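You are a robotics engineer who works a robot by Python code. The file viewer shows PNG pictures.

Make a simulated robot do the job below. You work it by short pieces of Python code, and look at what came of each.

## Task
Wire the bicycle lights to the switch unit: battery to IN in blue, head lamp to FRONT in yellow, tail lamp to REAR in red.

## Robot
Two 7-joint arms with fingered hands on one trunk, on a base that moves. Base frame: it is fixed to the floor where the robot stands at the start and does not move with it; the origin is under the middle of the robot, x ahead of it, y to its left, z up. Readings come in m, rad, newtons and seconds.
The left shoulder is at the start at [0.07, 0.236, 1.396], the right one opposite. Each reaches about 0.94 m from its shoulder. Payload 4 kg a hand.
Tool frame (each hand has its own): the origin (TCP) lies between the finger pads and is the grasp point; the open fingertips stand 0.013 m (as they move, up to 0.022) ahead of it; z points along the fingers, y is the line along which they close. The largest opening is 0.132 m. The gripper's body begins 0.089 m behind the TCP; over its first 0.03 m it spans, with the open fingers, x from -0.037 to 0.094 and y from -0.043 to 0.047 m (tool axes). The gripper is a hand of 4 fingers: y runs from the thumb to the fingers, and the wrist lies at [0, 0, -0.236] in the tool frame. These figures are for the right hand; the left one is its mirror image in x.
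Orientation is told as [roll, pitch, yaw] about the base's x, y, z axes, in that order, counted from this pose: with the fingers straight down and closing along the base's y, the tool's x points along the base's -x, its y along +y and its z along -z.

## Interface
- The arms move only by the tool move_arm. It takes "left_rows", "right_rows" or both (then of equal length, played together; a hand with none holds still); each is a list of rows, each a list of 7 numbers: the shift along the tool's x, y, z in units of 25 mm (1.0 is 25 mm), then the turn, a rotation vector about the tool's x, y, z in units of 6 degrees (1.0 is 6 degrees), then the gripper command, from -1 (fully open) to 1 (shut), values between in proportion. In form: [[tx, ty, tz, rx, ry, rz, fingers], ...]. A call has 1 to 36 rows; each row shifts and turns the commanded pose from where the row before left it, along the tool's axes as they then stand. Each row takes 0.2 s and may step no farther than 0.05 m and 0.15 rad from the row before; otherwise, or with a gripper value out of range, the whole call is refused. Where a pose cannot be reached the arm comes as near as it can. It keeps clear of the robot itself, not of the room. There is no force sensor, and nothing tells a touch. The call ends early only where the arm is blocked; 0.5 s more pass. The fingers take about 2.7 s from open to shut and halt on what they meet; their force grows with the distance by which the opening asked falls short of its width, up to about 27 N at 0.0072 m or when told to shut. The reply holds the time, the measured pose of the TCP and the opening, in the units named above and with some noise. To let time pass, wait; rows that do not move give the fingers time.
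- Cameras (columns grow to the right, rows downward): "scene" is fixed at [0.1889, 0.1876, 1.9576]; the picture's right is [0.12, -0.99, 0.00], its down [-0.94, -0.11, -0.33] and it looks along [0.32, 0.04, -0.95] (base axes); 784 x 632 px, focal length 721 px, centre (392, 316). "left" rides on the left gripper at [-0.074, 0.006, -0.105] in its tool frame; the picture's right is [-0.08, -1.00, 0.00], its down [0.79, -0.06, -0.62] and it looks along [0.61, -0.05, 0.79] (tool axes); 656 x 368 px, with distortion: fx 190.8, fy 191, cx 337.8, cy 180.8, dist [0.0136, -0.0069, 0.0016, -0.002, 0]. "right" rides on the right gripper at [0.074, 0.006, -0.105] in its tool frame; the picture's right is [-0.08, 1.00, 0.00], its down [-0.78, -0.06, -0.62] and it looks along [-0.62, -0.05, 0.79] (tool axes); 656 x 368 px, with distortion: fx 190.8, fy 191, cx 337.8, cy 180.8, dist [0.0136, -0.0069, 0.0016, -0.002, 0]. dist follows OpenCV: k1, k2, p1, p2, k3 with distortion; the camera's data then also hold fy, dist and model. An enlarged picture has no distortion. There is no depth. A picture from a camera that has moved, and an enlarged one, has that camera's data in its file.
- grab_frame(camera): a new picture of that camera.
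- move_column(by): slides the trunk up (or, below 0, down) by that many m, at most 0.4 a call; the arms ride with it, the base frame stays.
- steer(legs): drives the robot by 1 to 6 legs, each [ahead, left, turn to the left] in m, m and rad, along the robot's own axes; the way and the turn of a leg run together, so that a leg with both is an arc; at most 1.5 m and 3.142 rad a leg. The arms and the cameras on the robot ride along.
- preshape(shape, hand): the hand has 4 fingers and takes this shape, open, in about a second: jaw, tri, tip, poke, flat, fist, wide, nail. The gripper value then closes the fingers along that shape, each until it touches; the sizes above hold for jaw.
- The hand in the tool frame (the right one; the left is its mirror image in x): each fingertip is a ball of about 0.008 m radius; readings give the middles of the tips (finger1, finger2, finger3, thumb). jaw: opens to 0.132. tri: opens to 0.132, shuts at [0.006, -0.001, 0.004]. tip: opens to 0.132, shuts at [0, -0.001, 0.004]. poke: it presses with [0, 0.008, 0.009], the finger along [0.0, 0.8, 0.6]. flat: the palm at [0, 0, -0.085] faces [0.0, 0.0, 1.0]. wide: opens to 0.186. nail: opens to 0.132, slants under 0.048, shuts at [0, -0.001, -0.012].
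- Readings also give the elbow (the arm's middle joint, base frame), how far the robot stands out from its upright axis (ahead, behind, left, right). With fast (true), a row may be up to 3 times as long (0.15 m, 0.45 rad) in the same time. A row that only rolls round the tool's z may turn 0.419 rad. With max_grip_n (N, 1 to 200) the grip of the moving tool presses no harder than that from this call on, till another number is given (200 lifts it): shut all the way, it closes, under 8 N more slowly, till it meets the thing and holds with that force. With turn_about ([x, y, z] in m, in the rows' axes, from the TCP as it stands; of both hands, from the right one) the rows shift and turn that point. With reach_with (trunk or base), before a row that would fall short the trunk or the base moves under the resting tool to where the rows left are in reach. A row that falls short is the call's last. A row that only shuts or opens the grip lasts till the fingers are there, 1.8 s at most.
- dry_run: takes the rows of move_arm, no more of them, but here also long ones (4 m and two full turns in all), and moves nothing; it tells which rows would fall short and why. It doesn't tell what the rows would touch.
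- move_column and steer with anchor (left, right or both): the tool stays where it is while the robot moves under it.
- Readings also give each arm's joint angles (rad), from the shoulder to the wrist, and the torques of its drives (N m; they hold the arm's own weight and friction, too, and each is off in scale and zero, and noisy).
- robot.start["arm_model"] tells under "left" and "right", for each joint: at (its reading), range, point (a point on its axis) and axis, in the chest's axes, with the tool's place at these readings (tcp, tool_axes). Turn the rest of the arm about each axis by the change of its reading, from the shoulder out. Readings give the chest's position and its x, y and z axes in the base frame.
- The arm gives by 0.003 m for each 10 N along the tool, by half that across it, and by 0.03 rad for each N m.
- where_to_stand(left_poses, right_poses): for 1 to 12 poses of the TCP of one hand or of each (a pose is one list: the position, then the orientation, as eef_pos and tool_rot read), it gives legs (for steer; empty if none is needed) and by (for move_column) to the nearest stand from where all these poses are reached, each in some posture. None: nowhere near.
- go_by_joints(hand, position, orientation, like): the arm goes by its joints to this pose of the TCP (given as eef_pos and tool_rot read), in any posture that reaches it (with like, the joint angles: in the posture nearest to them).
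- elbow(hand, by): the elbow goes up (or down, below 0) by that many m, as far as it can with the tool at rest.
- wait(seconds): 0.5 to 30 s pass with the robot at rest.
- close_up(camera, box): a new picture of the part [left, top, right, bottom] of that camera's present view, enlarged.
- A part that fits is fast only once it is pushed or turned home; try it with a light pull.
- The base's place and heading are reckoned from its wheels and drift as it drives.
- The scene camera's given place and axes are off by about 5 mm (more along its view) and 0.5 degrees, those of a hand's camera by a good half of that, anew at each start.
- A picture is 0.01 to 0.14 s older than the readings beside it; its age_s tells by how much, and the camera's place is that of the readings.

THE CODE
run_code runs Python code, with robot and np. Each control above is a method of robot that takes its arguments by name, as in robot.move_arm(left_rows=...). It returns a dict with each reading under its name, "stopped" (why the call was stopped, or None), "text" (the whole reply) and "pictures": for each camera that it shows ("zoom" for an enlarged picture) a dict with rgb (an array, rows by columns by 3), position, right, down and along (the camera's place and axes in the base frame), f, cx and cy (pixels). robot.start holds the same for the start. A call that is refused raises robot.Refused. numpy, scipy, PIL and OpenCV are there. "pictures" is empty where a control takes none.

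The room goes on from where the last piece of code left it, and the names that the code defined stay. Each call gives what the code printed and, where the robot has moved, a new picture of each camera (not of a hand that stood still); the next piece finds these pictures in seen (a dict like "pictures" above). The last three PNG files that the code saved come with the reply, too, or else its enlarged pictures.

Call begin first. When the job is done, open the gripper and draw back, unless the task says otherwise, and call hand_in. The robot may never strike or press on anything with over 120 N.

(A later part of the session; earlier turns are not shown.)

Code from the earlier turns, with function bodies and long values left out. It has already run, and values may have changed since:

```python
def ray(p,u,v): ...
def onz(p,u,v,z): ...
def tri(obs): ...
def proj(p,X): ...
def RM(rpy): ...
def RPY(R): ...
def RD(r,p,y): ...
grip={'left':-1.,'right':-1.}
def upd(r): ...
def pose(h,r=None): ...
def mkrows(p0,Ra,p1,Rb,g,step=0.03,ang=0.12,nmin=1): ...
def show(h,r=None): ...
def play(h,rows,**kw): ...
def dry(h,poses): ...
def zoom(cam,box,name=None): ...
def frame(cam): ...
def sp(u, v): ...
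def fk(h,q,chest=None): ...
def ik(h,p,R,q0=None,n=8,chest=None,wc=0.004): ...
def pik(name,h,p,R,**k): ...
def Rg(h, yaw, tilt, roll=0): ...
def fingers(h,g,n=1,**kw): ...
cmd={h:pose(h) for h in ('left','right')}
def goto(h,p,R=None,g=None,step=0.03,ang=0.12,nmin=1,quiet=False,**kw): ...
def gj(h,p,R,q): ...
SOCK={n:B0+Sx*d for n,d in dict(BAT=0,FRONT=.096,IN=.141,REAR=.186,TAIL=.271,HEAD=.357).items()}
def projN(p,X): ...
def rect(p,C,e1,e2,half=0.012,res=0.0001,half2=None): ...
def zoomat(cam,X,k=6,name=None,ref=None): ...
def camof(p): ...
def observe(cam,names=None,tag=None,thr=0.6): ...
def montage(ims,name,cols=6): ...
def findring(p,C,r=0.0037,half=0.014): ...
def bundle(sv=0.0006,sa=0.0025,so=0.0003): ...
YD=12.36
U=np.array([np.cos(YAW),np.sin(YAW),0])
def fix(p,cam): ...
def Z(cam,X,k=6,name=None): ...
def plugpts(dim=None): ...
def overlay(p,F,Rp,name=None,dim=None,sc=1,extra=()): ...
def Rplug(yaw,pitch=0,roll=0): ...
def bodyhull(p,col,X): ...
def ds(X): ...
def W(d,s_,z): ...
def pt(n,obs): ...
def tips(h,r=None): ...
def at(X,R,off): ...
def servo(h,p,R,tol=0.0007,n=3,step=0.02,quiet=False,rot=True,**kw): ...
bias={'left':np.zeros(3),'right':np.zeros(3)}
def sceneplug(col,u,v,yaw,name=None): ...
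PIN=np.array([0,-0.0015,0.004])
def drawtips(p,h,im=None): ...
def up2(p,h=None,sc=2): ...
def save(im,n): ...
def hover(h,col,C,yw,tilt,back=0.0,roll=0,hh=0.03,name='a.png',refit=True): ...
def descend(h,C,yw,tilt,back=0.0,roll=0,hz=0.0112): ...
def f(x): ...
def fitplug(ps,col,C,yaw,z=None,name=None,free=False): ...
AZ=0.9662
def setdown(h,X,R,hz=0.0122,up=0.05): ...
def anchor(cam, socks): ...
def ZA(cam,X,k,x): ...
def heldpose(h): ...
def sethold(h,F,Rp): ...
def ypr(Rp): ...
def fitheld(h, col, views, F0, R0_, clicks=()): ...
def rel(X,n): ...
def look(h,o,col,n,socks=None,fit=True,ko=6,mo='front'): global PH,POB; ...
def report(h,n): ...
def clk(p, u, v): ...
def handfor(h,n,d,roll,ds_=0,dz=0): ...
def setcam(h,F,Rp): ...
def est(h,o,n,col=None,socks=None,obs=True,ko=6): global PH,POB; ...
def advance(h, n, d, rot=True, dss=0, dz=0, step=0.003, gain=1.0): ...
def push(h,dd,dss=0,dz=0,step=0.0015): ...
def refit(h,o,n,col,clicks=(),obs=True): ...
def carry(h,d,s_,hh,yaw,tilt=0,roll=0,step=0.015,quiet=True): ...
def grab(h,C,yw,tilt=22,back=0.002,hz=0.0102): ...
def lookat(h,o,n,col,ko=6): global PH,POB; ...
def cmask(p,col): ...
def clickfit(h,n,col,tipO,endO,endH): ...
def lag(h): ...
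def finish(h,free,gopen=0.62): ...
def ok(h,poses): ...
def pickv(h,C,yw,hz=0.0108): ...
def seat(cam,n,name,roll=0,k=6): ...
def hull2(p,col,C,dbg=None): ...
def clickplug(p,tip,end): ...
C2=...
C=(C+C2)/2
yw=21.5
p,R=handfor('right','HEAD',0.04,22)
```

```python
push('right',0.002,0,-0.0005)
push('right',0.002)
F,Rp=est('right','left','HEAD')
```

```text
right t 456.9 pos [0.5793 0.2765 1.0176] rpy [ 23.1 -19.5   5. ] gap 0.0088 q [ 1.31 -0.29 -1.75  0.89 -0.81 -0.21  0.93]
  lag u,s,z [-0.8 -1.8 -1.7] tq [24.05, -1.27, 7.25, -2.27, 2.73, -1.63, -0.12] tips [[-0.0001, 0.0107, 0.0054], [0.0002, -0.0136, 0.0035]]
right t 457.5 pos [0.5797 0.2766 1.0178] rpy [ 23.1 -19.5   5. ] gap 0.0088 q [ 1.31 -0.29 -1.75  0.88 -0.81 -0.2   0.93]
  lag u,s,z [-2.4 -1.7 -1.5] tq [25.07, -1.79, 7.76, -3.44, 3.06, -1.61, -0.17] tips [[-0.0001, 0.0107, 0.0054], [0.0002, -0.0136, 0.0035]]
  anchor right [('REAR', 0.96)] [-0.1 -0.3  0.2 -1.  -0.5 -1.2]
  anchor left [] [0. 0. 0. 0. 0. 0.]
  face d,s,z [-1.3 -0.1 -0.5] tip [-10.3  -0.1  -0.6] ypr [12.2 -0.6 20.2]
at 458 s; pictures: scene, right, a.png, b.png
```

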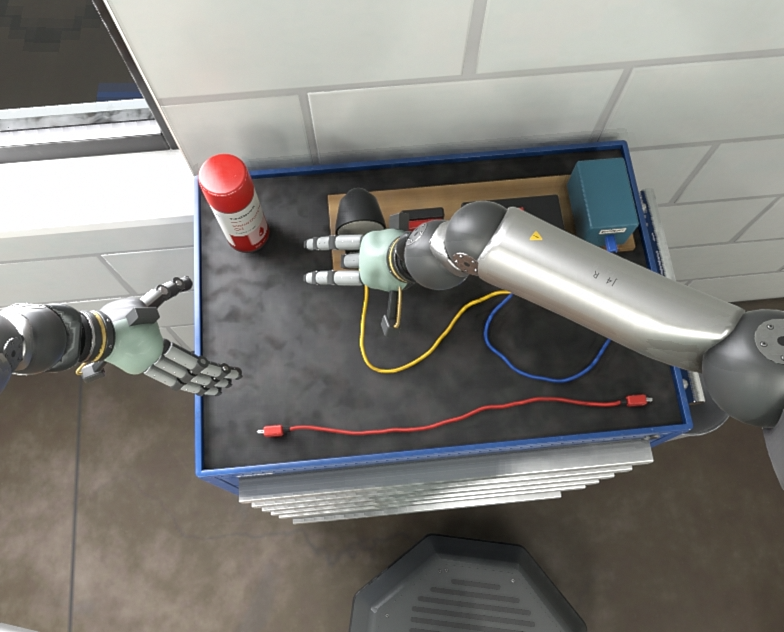

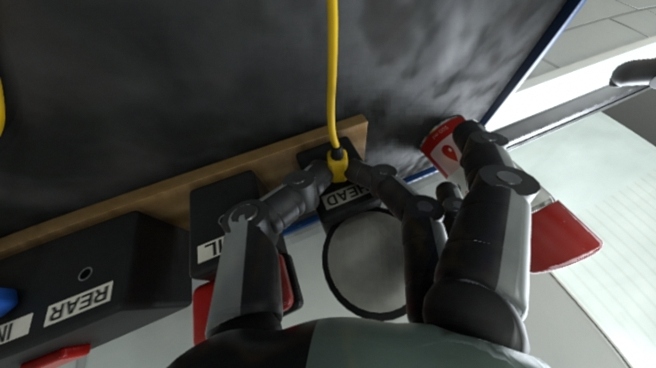

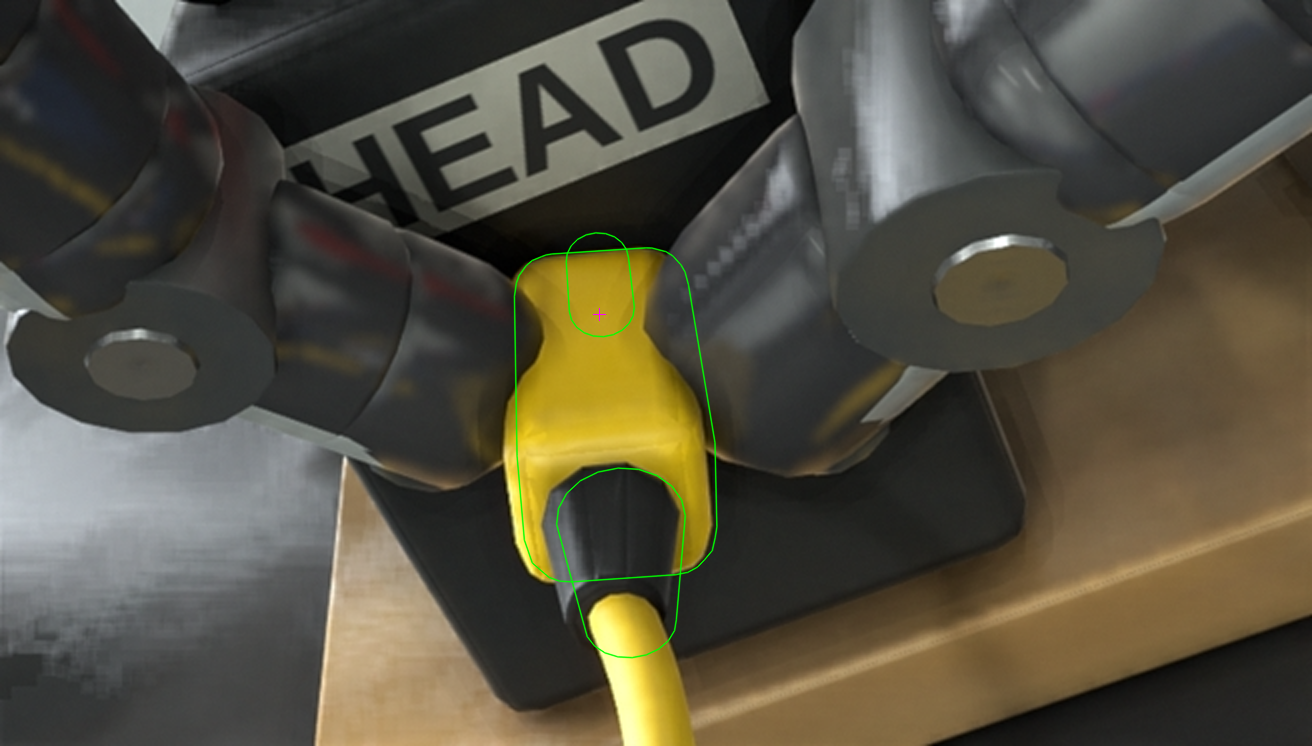

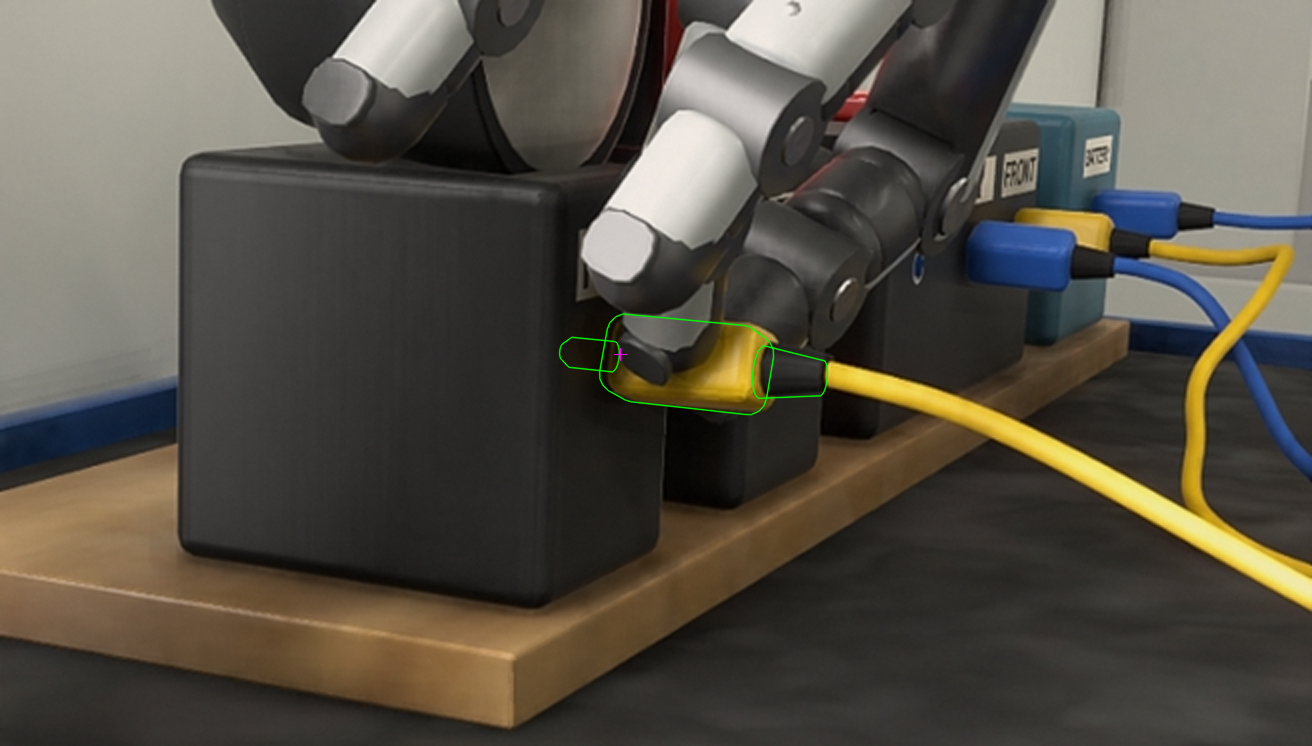

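```python
finish('right',0.003)
goto('right',W(0.13,0.15,1.10),Rg('right',20,20))
goto('right',W(0.12,-0.12,1.10),Rg('right',20,10))
seat('left','HEAD','a.png',20)
CR,ywR=sceneplug('red',637,401,-78,'b.png')
CL,ywL=sceneplug('red',273,431,100,'c.png')
```

```text
right t 458.2 pos [0.5796 0.2775 1.0184] rpy [ 23.1 -19.5   5.2] gap 0.0089 q [ 1.31 -0.3  -1.75  0.87 -0.81 -0.2   0.92]
  lag u,s,z [-3.8 -0.8 -0.9] tq [25.46, -1.31, 7.27, -3.73, 3.83, -2.09, -0.14] tips [[-0.0001, 0.0107, 0.0054], [0.0002, -0.0136, 0.0035]]
right t 459.8 pos [0.5789 0.2769 1.0192] rpy [ 23.1 -19.9   4.7] gap 0.0085 q [ 1.32 -0.27 -1.77  0.93 -0.79 -0.21  0.97]
  lag u,s,z [ 4.2 -1.3 -0.1] tq [19.69, -3.49, 6.57, 0.25, 0.33, 0.14, -0.01] tips [[-0.0001, 0.0107, 0.0054], [0.0002, -0.0136, 0.0035]]
  moved on pull (mm) -0.8
right t 460.9 pos [0.5792 0.277  1.0195] rpy [ 23.1 -19.8   4.9] gap 0.008 q [ 1.32 -0.28 -1.77  0.91 -0.8  -0.2   0.96]
  lag u,s,z [ 1.5 -1.2  0.2] tq [21.7, -2.81, 7.18, -1.31, 1.15, -0.62, -0.08] tips [[-0.0001, 0.0107, 0.0054], [0.0003, -0.0146, 0.0027]]
right t 462.6 pos [0.5798 0.2765 1.0184] rpy [ 23.1 -19.8   4.8] gap 0.0261 q [ 1.32 -0.28 -1.77  0.91 -0.79 -0.2   0.96]
  tips [[0.0228, 0.1005, -0.0102], [-0.0001, 0.0201, 0.0051], [-0.0228, 0.1, -0.0114], [0.0002, -0.0218, 0.0035]]
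right t 465.8 pos [0.5306 0.2583 1.0649] rpy [ 23.1 -19.9   4.9] gap 0.026 q [ 1.39 -0.15 -1.7   1.28 -0.92 -0.35  1.15]
    err mm [ 1.6 -1.7 -1.7] deg [-0.22 -0.22 -0.41]
right t 468.0 pos [0.5114 0.0527 1.0975] rpy [  0.  -20.1  19.7] gap 0.026 q [ 1.61  0.16 -1.8   1.8  -1.24 -0.35  1.27]
    err mm [ 1.2 -0.3 -2.5] deg [ 0.04 -0.1  -0.29]
right t 470.7 pos [ 0.5789 -0.2108  1.0985] rpy [-0.1 -9.9 19.7] gap 0.026 q [ 1.7   0.71 -1.9   1.72 -1.17 -0.05  0.66]
    err mm [ 1.2 -2.2 -1.5] deg [-0.16  0.1  -0.31]
  anchor left [('TAIL', 0.77)] [ 0.  -0.   0.5 -3.7 -2.3  0.1]
plug red C [ 0.4439 -0.1207  0.9662] dsh [ 0.232  -0.0054  0.0062] yaw -79.2 res 1.00
plug red C [0.3411 0.3725 0.9662] dsh [0.2268 0.4983 0.0062] yaw 101.8 res 1.10
at 471 s; pictures: scene, right, a.png, b.png, c.png
```

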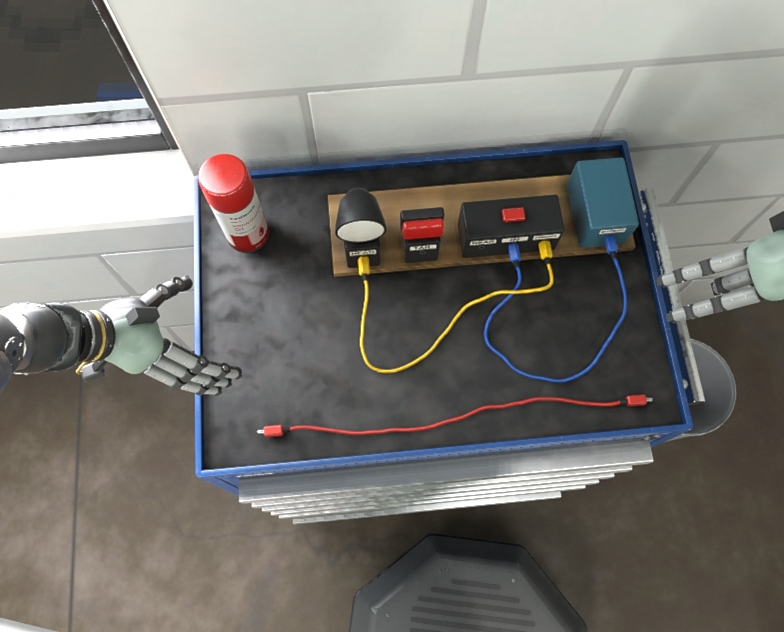

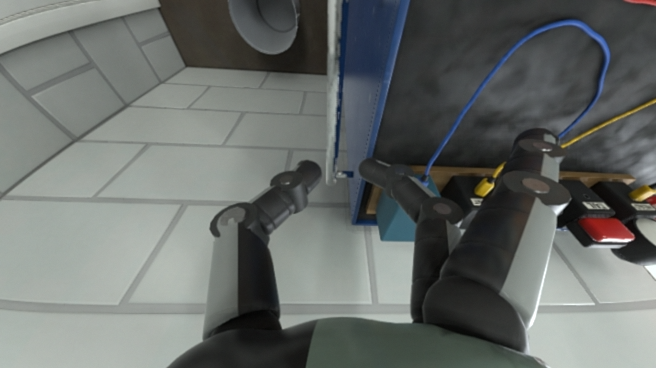

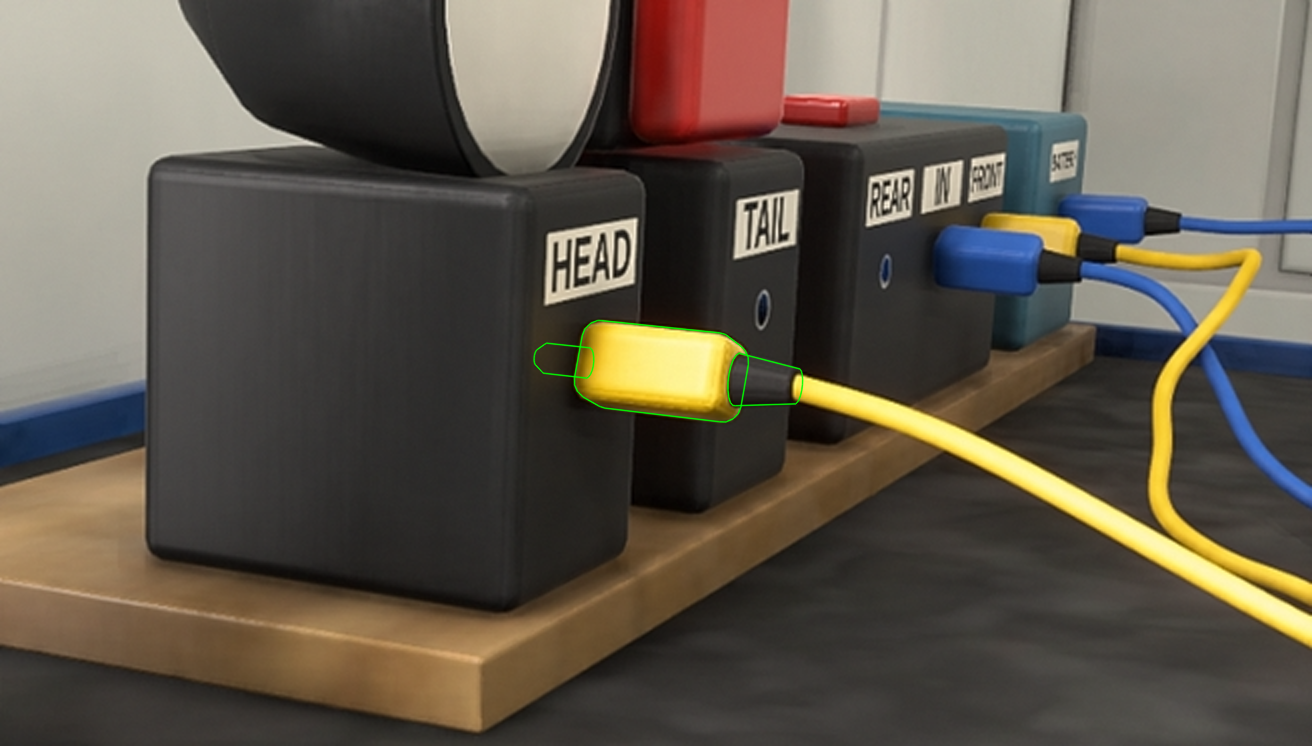

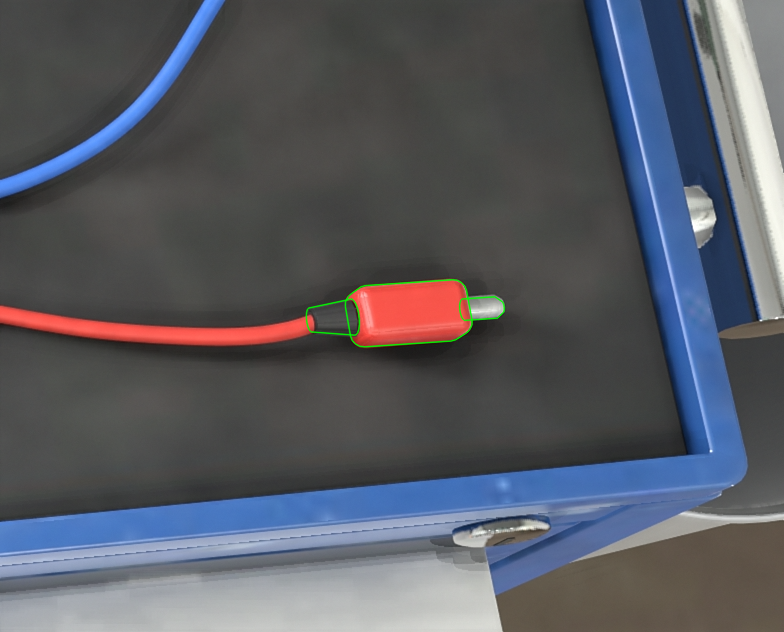

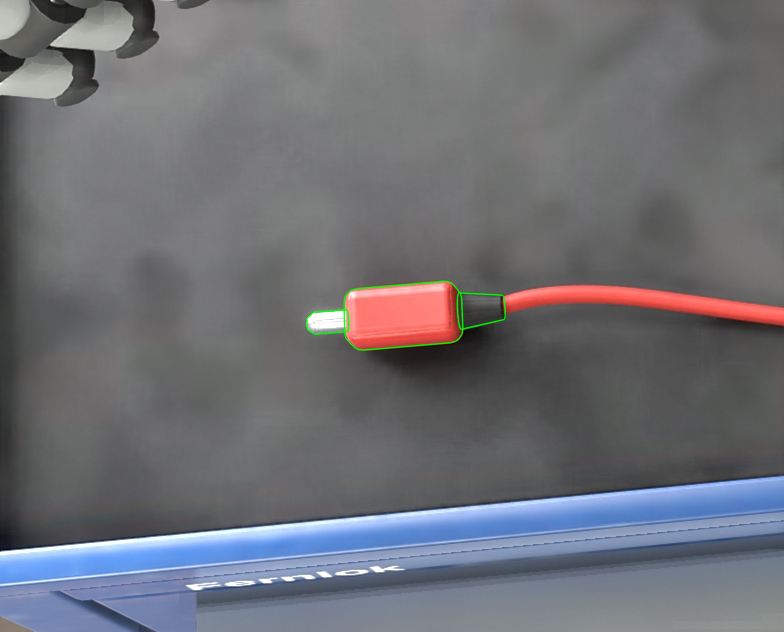

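```python
goto('left',W(0.16,0.58,1.10),Rg('left',-20,10))
upd(robot.preshape(shape='tip',hand='left'));grip['left']=0.57
C,yw=CL,ywL
R=Rg('left',yw,0)
path=[(W(0.18,0.52,1.07),Rg('left',40,0)),(at(C+[0,0,0.06],R,PIN),R),(at(C,R,PIN),R)]
t_=ok('left',path);print(t_)
if t_=='OK':
    goto('left',*path[0]);goto('left',*path[1])
    C2,yw2=hover('left','red',C,yw,0)
```

```text
left t 472.5 pos [0.3931 0.464  1.101 ] rpy [ -0.3  10.3 160. ] gap 0.1321 q [ 1.7   1.64 -1.84  2.1  -1.27 -0.1   0.09]
    err mm [ 4.3 -2.6  1. ] deg [ 0.18 -0.34  0.08]
OK
left t 475.7 pos [0.3857 0.4013 1.0723] rpy [  -0.2    0.3 -140. ] gap 0.033 q [ 1.57  1.38 -1.82  2.11 -1.35 -0.14  1.42]
    err mm [ 3.6 -2.4  2.3] deg [ 0.36 -0.07 -0.03]
left t 478.7 pos [0.3454 0.3706 1.0308] rpy [  0.1   0.1 -78.4] gap 0.0271 q [ 1.39  1.37 -1.81  2.21 -1.25 -0.28  2.57]
    err mm [ 2.8 -2.2  0.6] deg [ 0.07 -0.04 -0.19]
left t 481.1 pos [0.3445 0.3735 0.9946] rpy [ -0.1   0.1 -78.4] gap 0.0271 q [ 1.36  1.34 -1.9   2.14 -1.13 -0.33  2.51]
    err mm [1.9 0.7 0.6] deg [ 0.04  0.07 -0.19] cmd off [-2.6  2.5 -1.4]
plug red C [0.3415 0.3726 0.9662] dsh [0.2264 0.4984 0.0062] yaw 101.2 res 0.58
at 481 s; pictures: scene, left, a.png
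```

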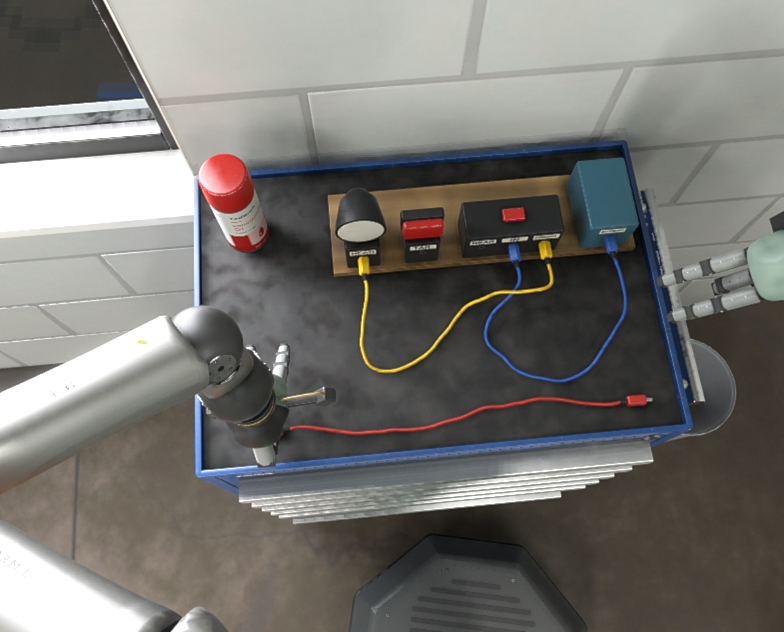

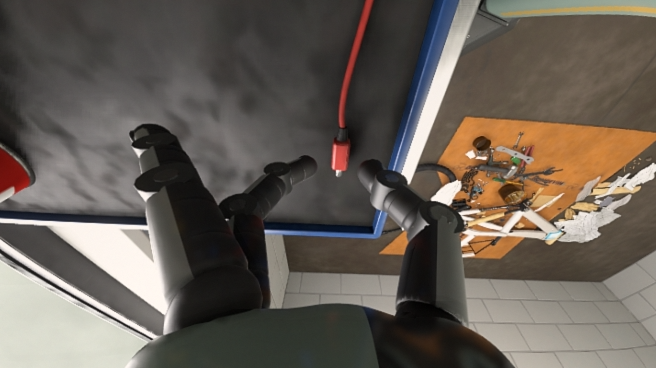

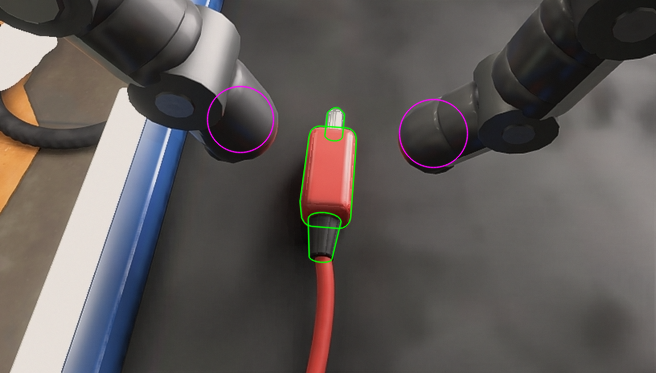

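```python
C=(C+C2)/2
pickv('left',C,yw,hz=0.0108)
carry('left',0.18,0.485,0.035,60)
carry('left',0.155,0.485,0.03,30)
setdown('left',W(0.155,0.485,0),Rg('left',30,0),hz=0.0118,up=0.03)
grip['left']=0.55
p=Z('left',W(0.155,0.485,AZ),3);C,yw=fitplug([p],'red',W(0.155,0.485,AZ),40)
R=Rg('left',yw,22);t_=ok('left',[(at(C+[0,0,0.03],R,PIN),R),(at(C,R,PIN),R)]);print(t_)
if t_=='OK': C,yw=hover('left','red',C,yw,22,back=0.002);print([ds(t_) for t_ in tips('left')])
```

```text
left t 484.3 pos [0.3425 0.3715 0.9745] rpy [ -0.1   0.1 -78.4] gap 0.0271 q [ 1.31  1.32 -1.91  2.11 -1.08 -0.35  2.48]
  pinch at [0.2271 0.4971 0.0105] want [0.2266 0.4983 0.0108] tips h [np.float64(0.0249), np.float64(0.01), np.float64(0.0256), np.float64(0.01)]
left t 485.4 pos [0.3423 0.3714 0.9746] rpy [ -0.1   0.1 -78.4] gap 0.0082 q [ 1.31  1.32 -1.91  2.11 -1.08 -0.35  2.48]
  tips [[-0.0223, 0.1001, -0.0098], [0.0008, 0.0115, 0.006], [0.0228, 0.1017, -0.0112], [-0.0001, -0.0149, 0.0036]]
left t 492.5 pos [0.4136 0.3737 0.9761] rpy [  -0.3    0.1 -150.3] gap 0.008 q [ 1.43  1.16 -1.96  1.91 -1.09 -0.23  1.22]
    err mm [ 3.2 -1.5  3.8] deg [ 0.31  0.04 -0.29]
left t 494.4 pos [0.4135 0.374  0.9746] rpy [  -0.3    0.1 -150.3] gap 0.0288 q [ 1.43  1.17 -1.96  1.91 -1.09 -0.23  1.22]
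  tips [[-0.0226, 0.1002, -0.0109], [0.0004, 0.0217, 0.005], [0.0232, 0.1007, -0.0109], [0.0, -0.0235, 0.0031]]
plug red C [0.4136 0.3745 0.9662] dsh [0.1555 0.4848 0.0062] yaw 43.0 res 1.46
OK
left t 498.2 pos [0.4115 0.3712 0.9939] rpy [   0.    22.2 -136.9] gap 0.0299 q [ 1.38  1.13 -1.98  2.16 -1.18 -0.77  1.74]
    err mm [-0.6  0.2  0.2] deg [ 0.12 -0.13  0.11] cmd off [-3.6  2.1 -1.7]
Traceback (most recent call last):
  File "code92", line 10, in <module>
    if t_=='OK': C,yw=hover('left','red',C,yw,22,back=0.002);print([ds(t_) for t_ in tips('left')])
                      ~~~~~^^^^^^^^^^^^^^^^^^^^^^^^^^^^^^^^^
  File "code36", line 8, in hover
    if refit: C,yw=fitplug([p],col,C,yw)
                   ~~~~~~~^^^^^^^^^^^^^^
  File "code37", line 23, in fitplug
    z=z or AZ;C=np.array([C[0],C[1],z]);hs=[hull2(p,col,C) for p in ps]
                                            ~~~~~^^^^^^^^^
  File "code79", line 10, in hull2
    j=1+np.argmin(np.hypot(cen[1:,0]-u,cen[1:,1]-v))
        ~~~~~~~~~^^^^^^^^^^^^^^^^^^^^^^^^^^^^^^^^^^^
ValueError: attempt to get argmin of an empty sequence
at 498 s; pictures: scene, left, b.png
```

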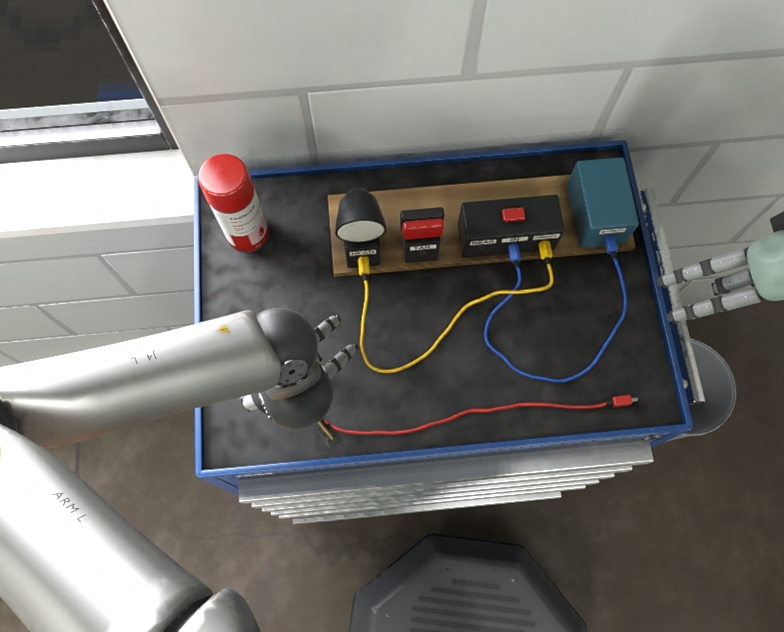

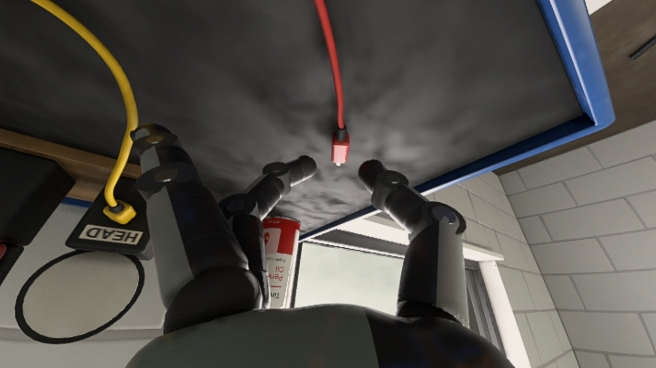

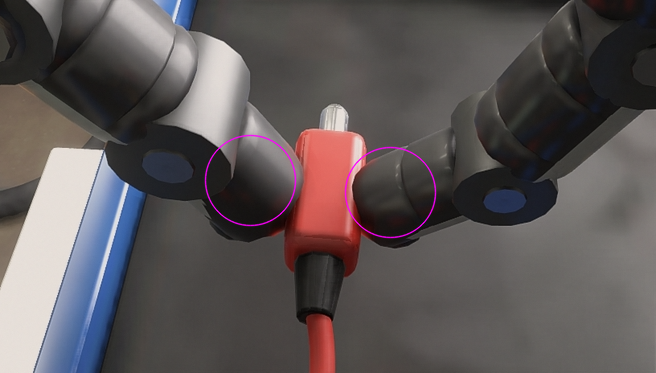

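```python
p=Z('left',C,4);save(np.ascontiguousarray(overlay(p,C+Rplug(yw)[:,0]*0.013,Rplug(yw),sc=2)[::-1,::-1]),'a.png');print([ds(t_) for t_ in tips('left')])
```

```text
[array([0.1285, 0.3831, 0.0355]), array([0.1447, 0.4635, 0.0295]), array([0.0912, 0.4031, 0.0535]), array([0.1693, 0.5028, 0.031 ])]
at 498 s; pictures: a.png
```

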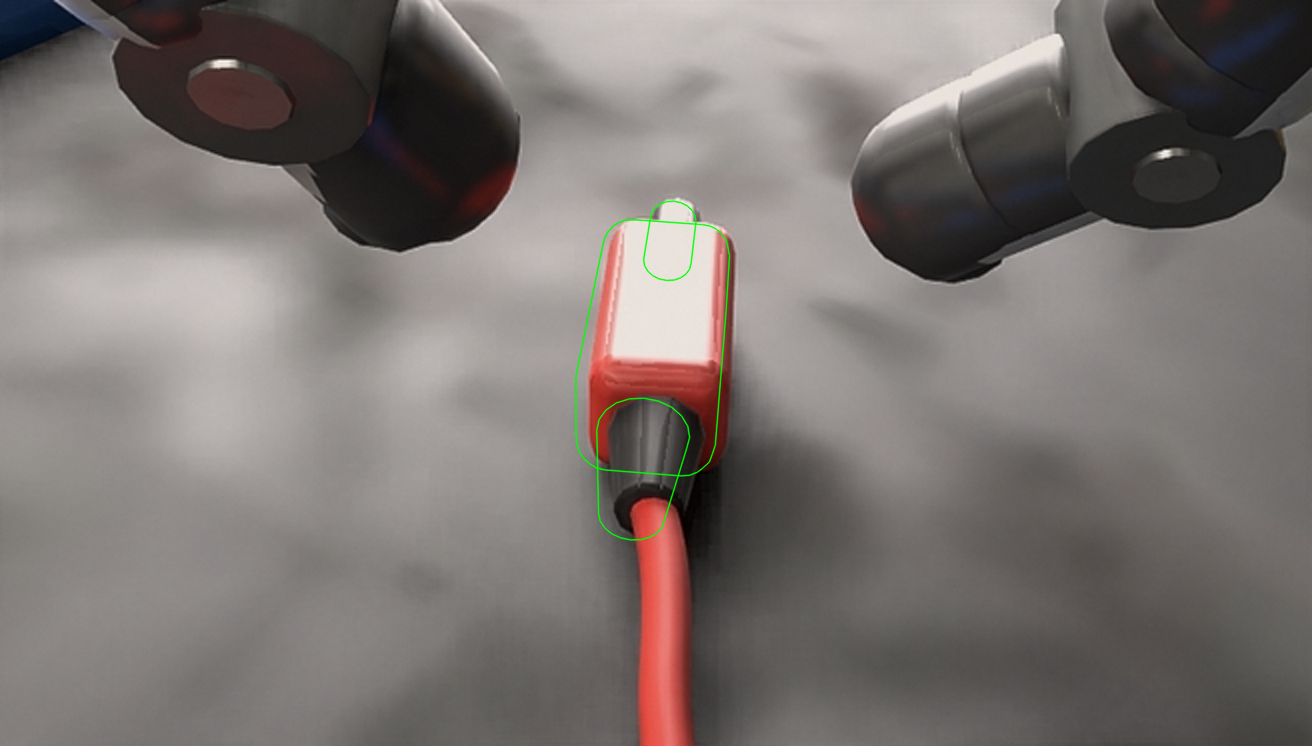

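```python
C=C-Rplug(yw)[:,1]*0.0009+Rplug(yw)[:,0]*0.0005;yw+=1.5
grab('left',C,yw,tilt=22,hz=0.0102)
carry('left',0.15,0.44,0.075,20,22,-10)
carry('left',0.12,0.28,0.075,YD,22,-24)
p,R=handfor('left','TAIL',0.04,-28)
goto('left',p-0.02*U+bias['left'],R,step=0.01,ang=0.08)
servo('left',p,R,step=0.008,n=1)
print([ds(t_) for t_ in tips('left')])
upd(robot.preshape(shape='jaw',hand='right'));grip['right']=-1
goto('right',W(0.14,-0.05,1.09),Rg('right',65,35))
goto('right',W(0.135,0.02,1.05),Rg('right',72,38))
print([ds(t_) for t_ in tips('right')])
F,Rp=lookat('left','right','TAIL','red')
```

```text
left t 500.1 pos [0.4132 0.3713 0.9748] rpy [  -0.1   22.  -135.8] gap 0.0307 q [ 1.38  1.1  -2.03  2.12 -1.13 -0.77  1.75]
  pinch at [0.1561 0.4838 0.0111] want [0.1563 0.4832 0.0102] tips h [np.float64(0.0163), np.float64(0.0104), np.float64(0.0341), np.float64(0.012)]
left t 501.4 pos [0.4106 0.3724 0.9761] rpy [  -0.4   22.  -135.9] gap 0.0064 q [ 1.39  1.09 -2.03  2.12 -1.14 -0.77  1.76]
  tips [[-0.0232, 0.0999, -0.0112], [-0.0003, 0.0094, 0.0057], [0.0234, 0.1021, -0.0116], [0.0002, -0.0191, 0.005]]
left t 503.7 pos [0.4137 0.3704 0.9977] rpy [   0.    22.1 -135.8] gap 0.0094 q [ 1.43  1.12 -2.    2.17 -1.22 -0.74  1.8 ]
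  tips [[-0.0235, 0.078, 0.0036], [0.0004, 0.0092, 0.0052], [0.0225, 0.0788, 0.0021], [-0.0003, -0.0167, 0.0025]]
left t 509.6 pos [0.536  0.1835 1.0174] rpy [  29.9   20.1 -157.2] gap 0.0089 q [ 1.36  1.04 -1.93  2.02 -0.45 -0.43  0.97]
    err mm [ 2.7 -1.9  2. ] deg [ 0.2  -0.55  0.  ]
left t 511.4 pos [0.5561 0.1878 1.0184] rpy [  29.9   20.1 -157.2] gap 0.0089 q [ 1.36  1.02 -1.92  1.96 -0.47 -0.38  0.97]
    err mm [ 0.2 -0.   1.1] deg [ 0.2  -0.55  0.  ] cmd off [-3.2  2.3 -1.3]
[array([0.0777, 0.1977, 0.083 ]), array([0.054 , 0.2616, 0.0586]), array([0.0349, 0.2057, 0.0997]), array([0.0554, 0.2851, 0.0488])]
right t 514.4 pos [ 0.546  -0.1479  1.0893] rpy [ -0.2 -34.8  65. ] gap 0.1308 q [ 1.57  0.99 -1.92  1.93 -0.65  0.02 -0.24]
    err mm [ 2.8 -3.4 -0.7] deg [-0.23 -0.1  -0.1 ]
right t 515.5 pos [ 0.5332 -0.0768  1.0483] rpy [ -0.3 -38.   72. ] gap 0.1308 q [ 1.44  0.84 -1.91  1.86 -0.54 -0.01 -0.33]
    err mm [ 0.1 -1.7 -1.7] deg [-0.08 -0.21 -0.16]
[array([0.2065, 0.0431, 0.0704]), array([0.1974, 0.059 , 0.0833]), array([0.1893, 0.0743, 0.0986]), array([ 0.0706, -0.0184,  0.0859])]
  anchor left [('REAR', 0.97), ('TAIL', 0.91)] [-0.3  0.6 -0.3  0.6  1.3  1.6]
  anchor right [('REAR', 0.9), ('TAIL', 0.84)] [ 0.3  0.1  0.4  1.7 -1.5 -2.5]
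  fit: moved [-3.5  0.4 -0.2] ypr [ 12.2  -3.1 -28.7] res 0.31
  face d,s,z [42.9  1.2  0.9] tip [33.9  1.2  0.4] ypr [ 12.2  -3.1 -28.7]
at 515 s; pictures: scene, right, left, a.png, b.png
```

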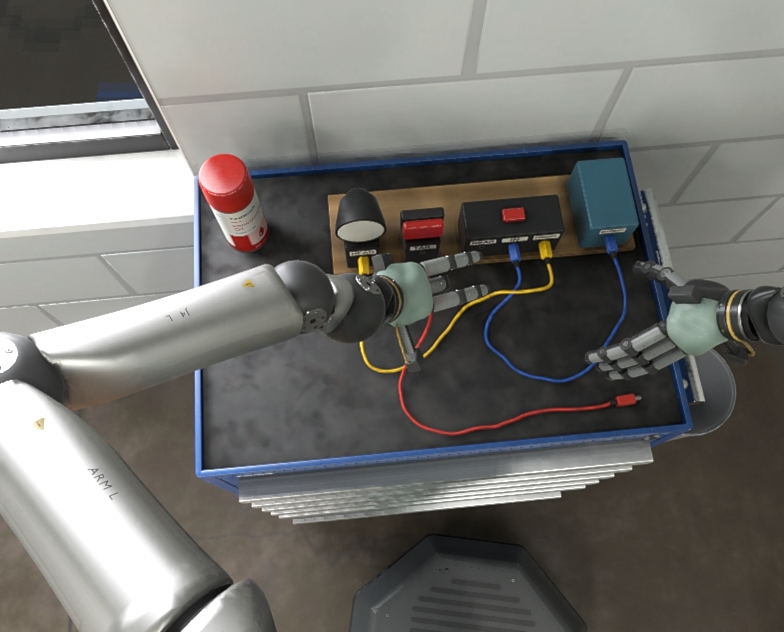

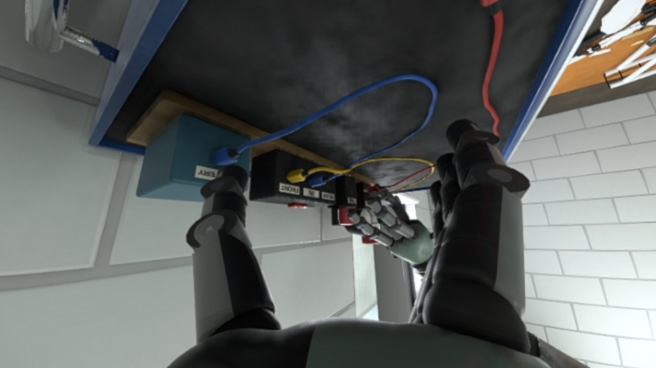

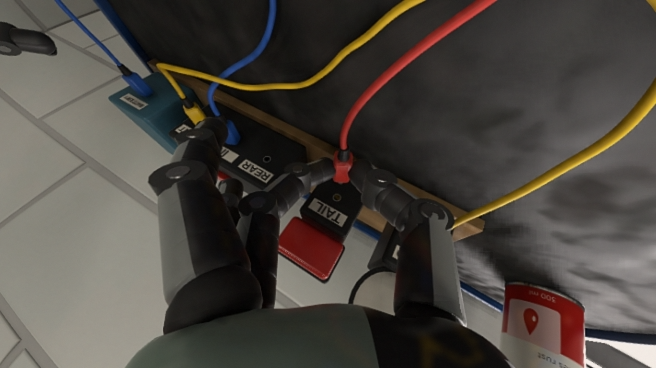

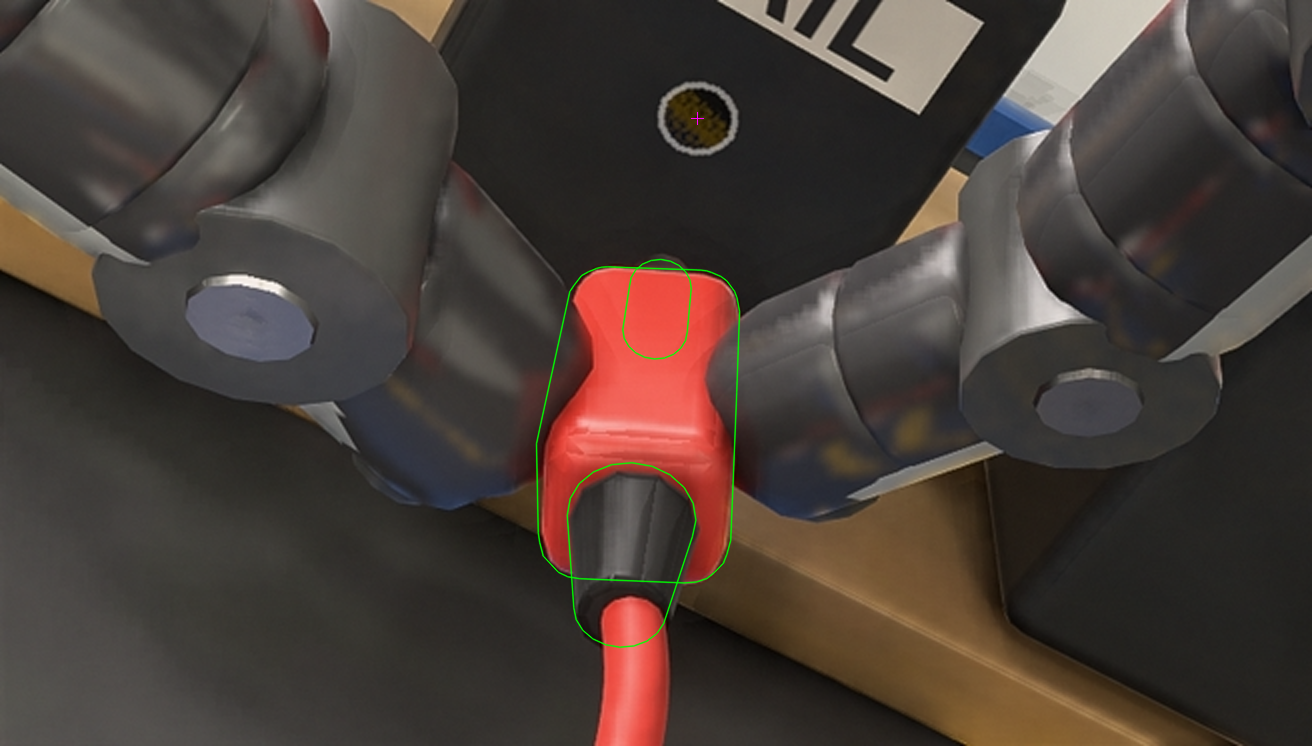

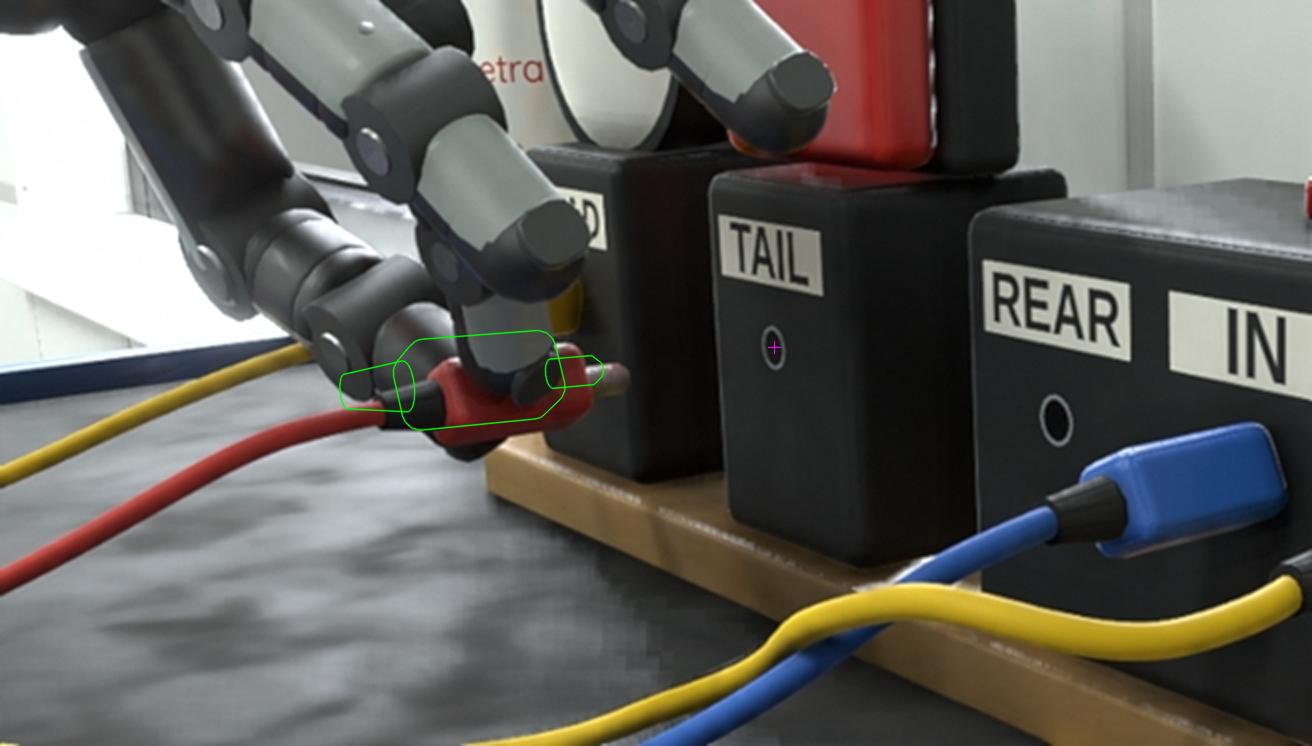

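```python
F,Rp=clickfit('left','TAIL','red',(627,378),(381,411),(630,612))
advance('left','TAIL',0.028)
est('left','right','TAIL',obs=False)
advance('left','TAIL',0.020,rot=False)
est('left','right','TAIL',obs=False)
advance('left','TAIL',0.013,rot=False,gain=0.7)
F,Rp=est('left','right','TAIL');lag('left')
save(up2(Z('right',SOCK['TAIL']+[0,0,0.05]-0.02*U,3)),'c.png')
```

```text
fit: moved [ 4.8  0.3 -2.4] ypr [ 14.4  -1.2 -25.6] res 0.53
  fit: moved [ 0.  0. -0.] ypr [ 14.4  -1.2 -25.2] res 0.49
  face d,s,z [38.1  0.4 -1.5] tip [29.1  0.8 -1.7] ypr [ 14.4  -1.2 -25.2]
left t 516.7 pos [0.5653 0.1897 1.0183] rpy [  30.2   20.9 -158.9] gap 0.009 q [ 1.36  1.01 -1.91  1.92 -0.45 -0.35  0.92]
  anchor left [('REAR', 0.97), ('TAIL', 0.88)] [-0.5  0.4 -0.   0.1  0.6  0.2]
  face d,s,z [27.5 -0.4 -1.1] tip [18.5 -0.4 -1.1] ypr [ 12.2  -0.3 -25.4]
left t 517.8 pos [0.5729 0.1908 1.0195] rpy [  30.1   20.9 -159.1] gap 0.009 q [ 1.39  1.   -1.94  1.9  -0.44 -0.32  0.93]
  anchor left [('REAR', 0.96), ('TAIL', 0.8)] [-0.3  0.9 -0.  -0.   0.2  2.5]
  face d,s,z [21.1  0.2  0.7] tip [12.1  0.2  0.6] ypr [ 12.4  -0.2 -25.4]
left t 518.8 pos [0.5817 0.1928 1.0189] rpy [  30.1   20.8 -159.1] gap 0.009 q [ 1.39  0.99 -1.94  1.87 -0.45 -0.31  0.93]
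  anchor left [('REAR', 0.96)] [-0.1  0.3 -0.4  1.   1.4  0.7]
  anchor right [('REAR', 0.9), ('TAIL', 0.81)] [ 0.2 -0.   0.3  1.3 -1.  -1.8]
  face d,s,z [12.5  0.  -0.3] tip [ 3.5  0.  -0.3] ypr [ 12.4  -0.4 -25.4]
  lag u,s,z [ 3.4 -4.   1.1] tq [16.67, 1.64, 8.88, 2.63, 1.12, -0.18, 0.01]
at 519 s; pictures: scene, left, a.png, b.png, c.png
```

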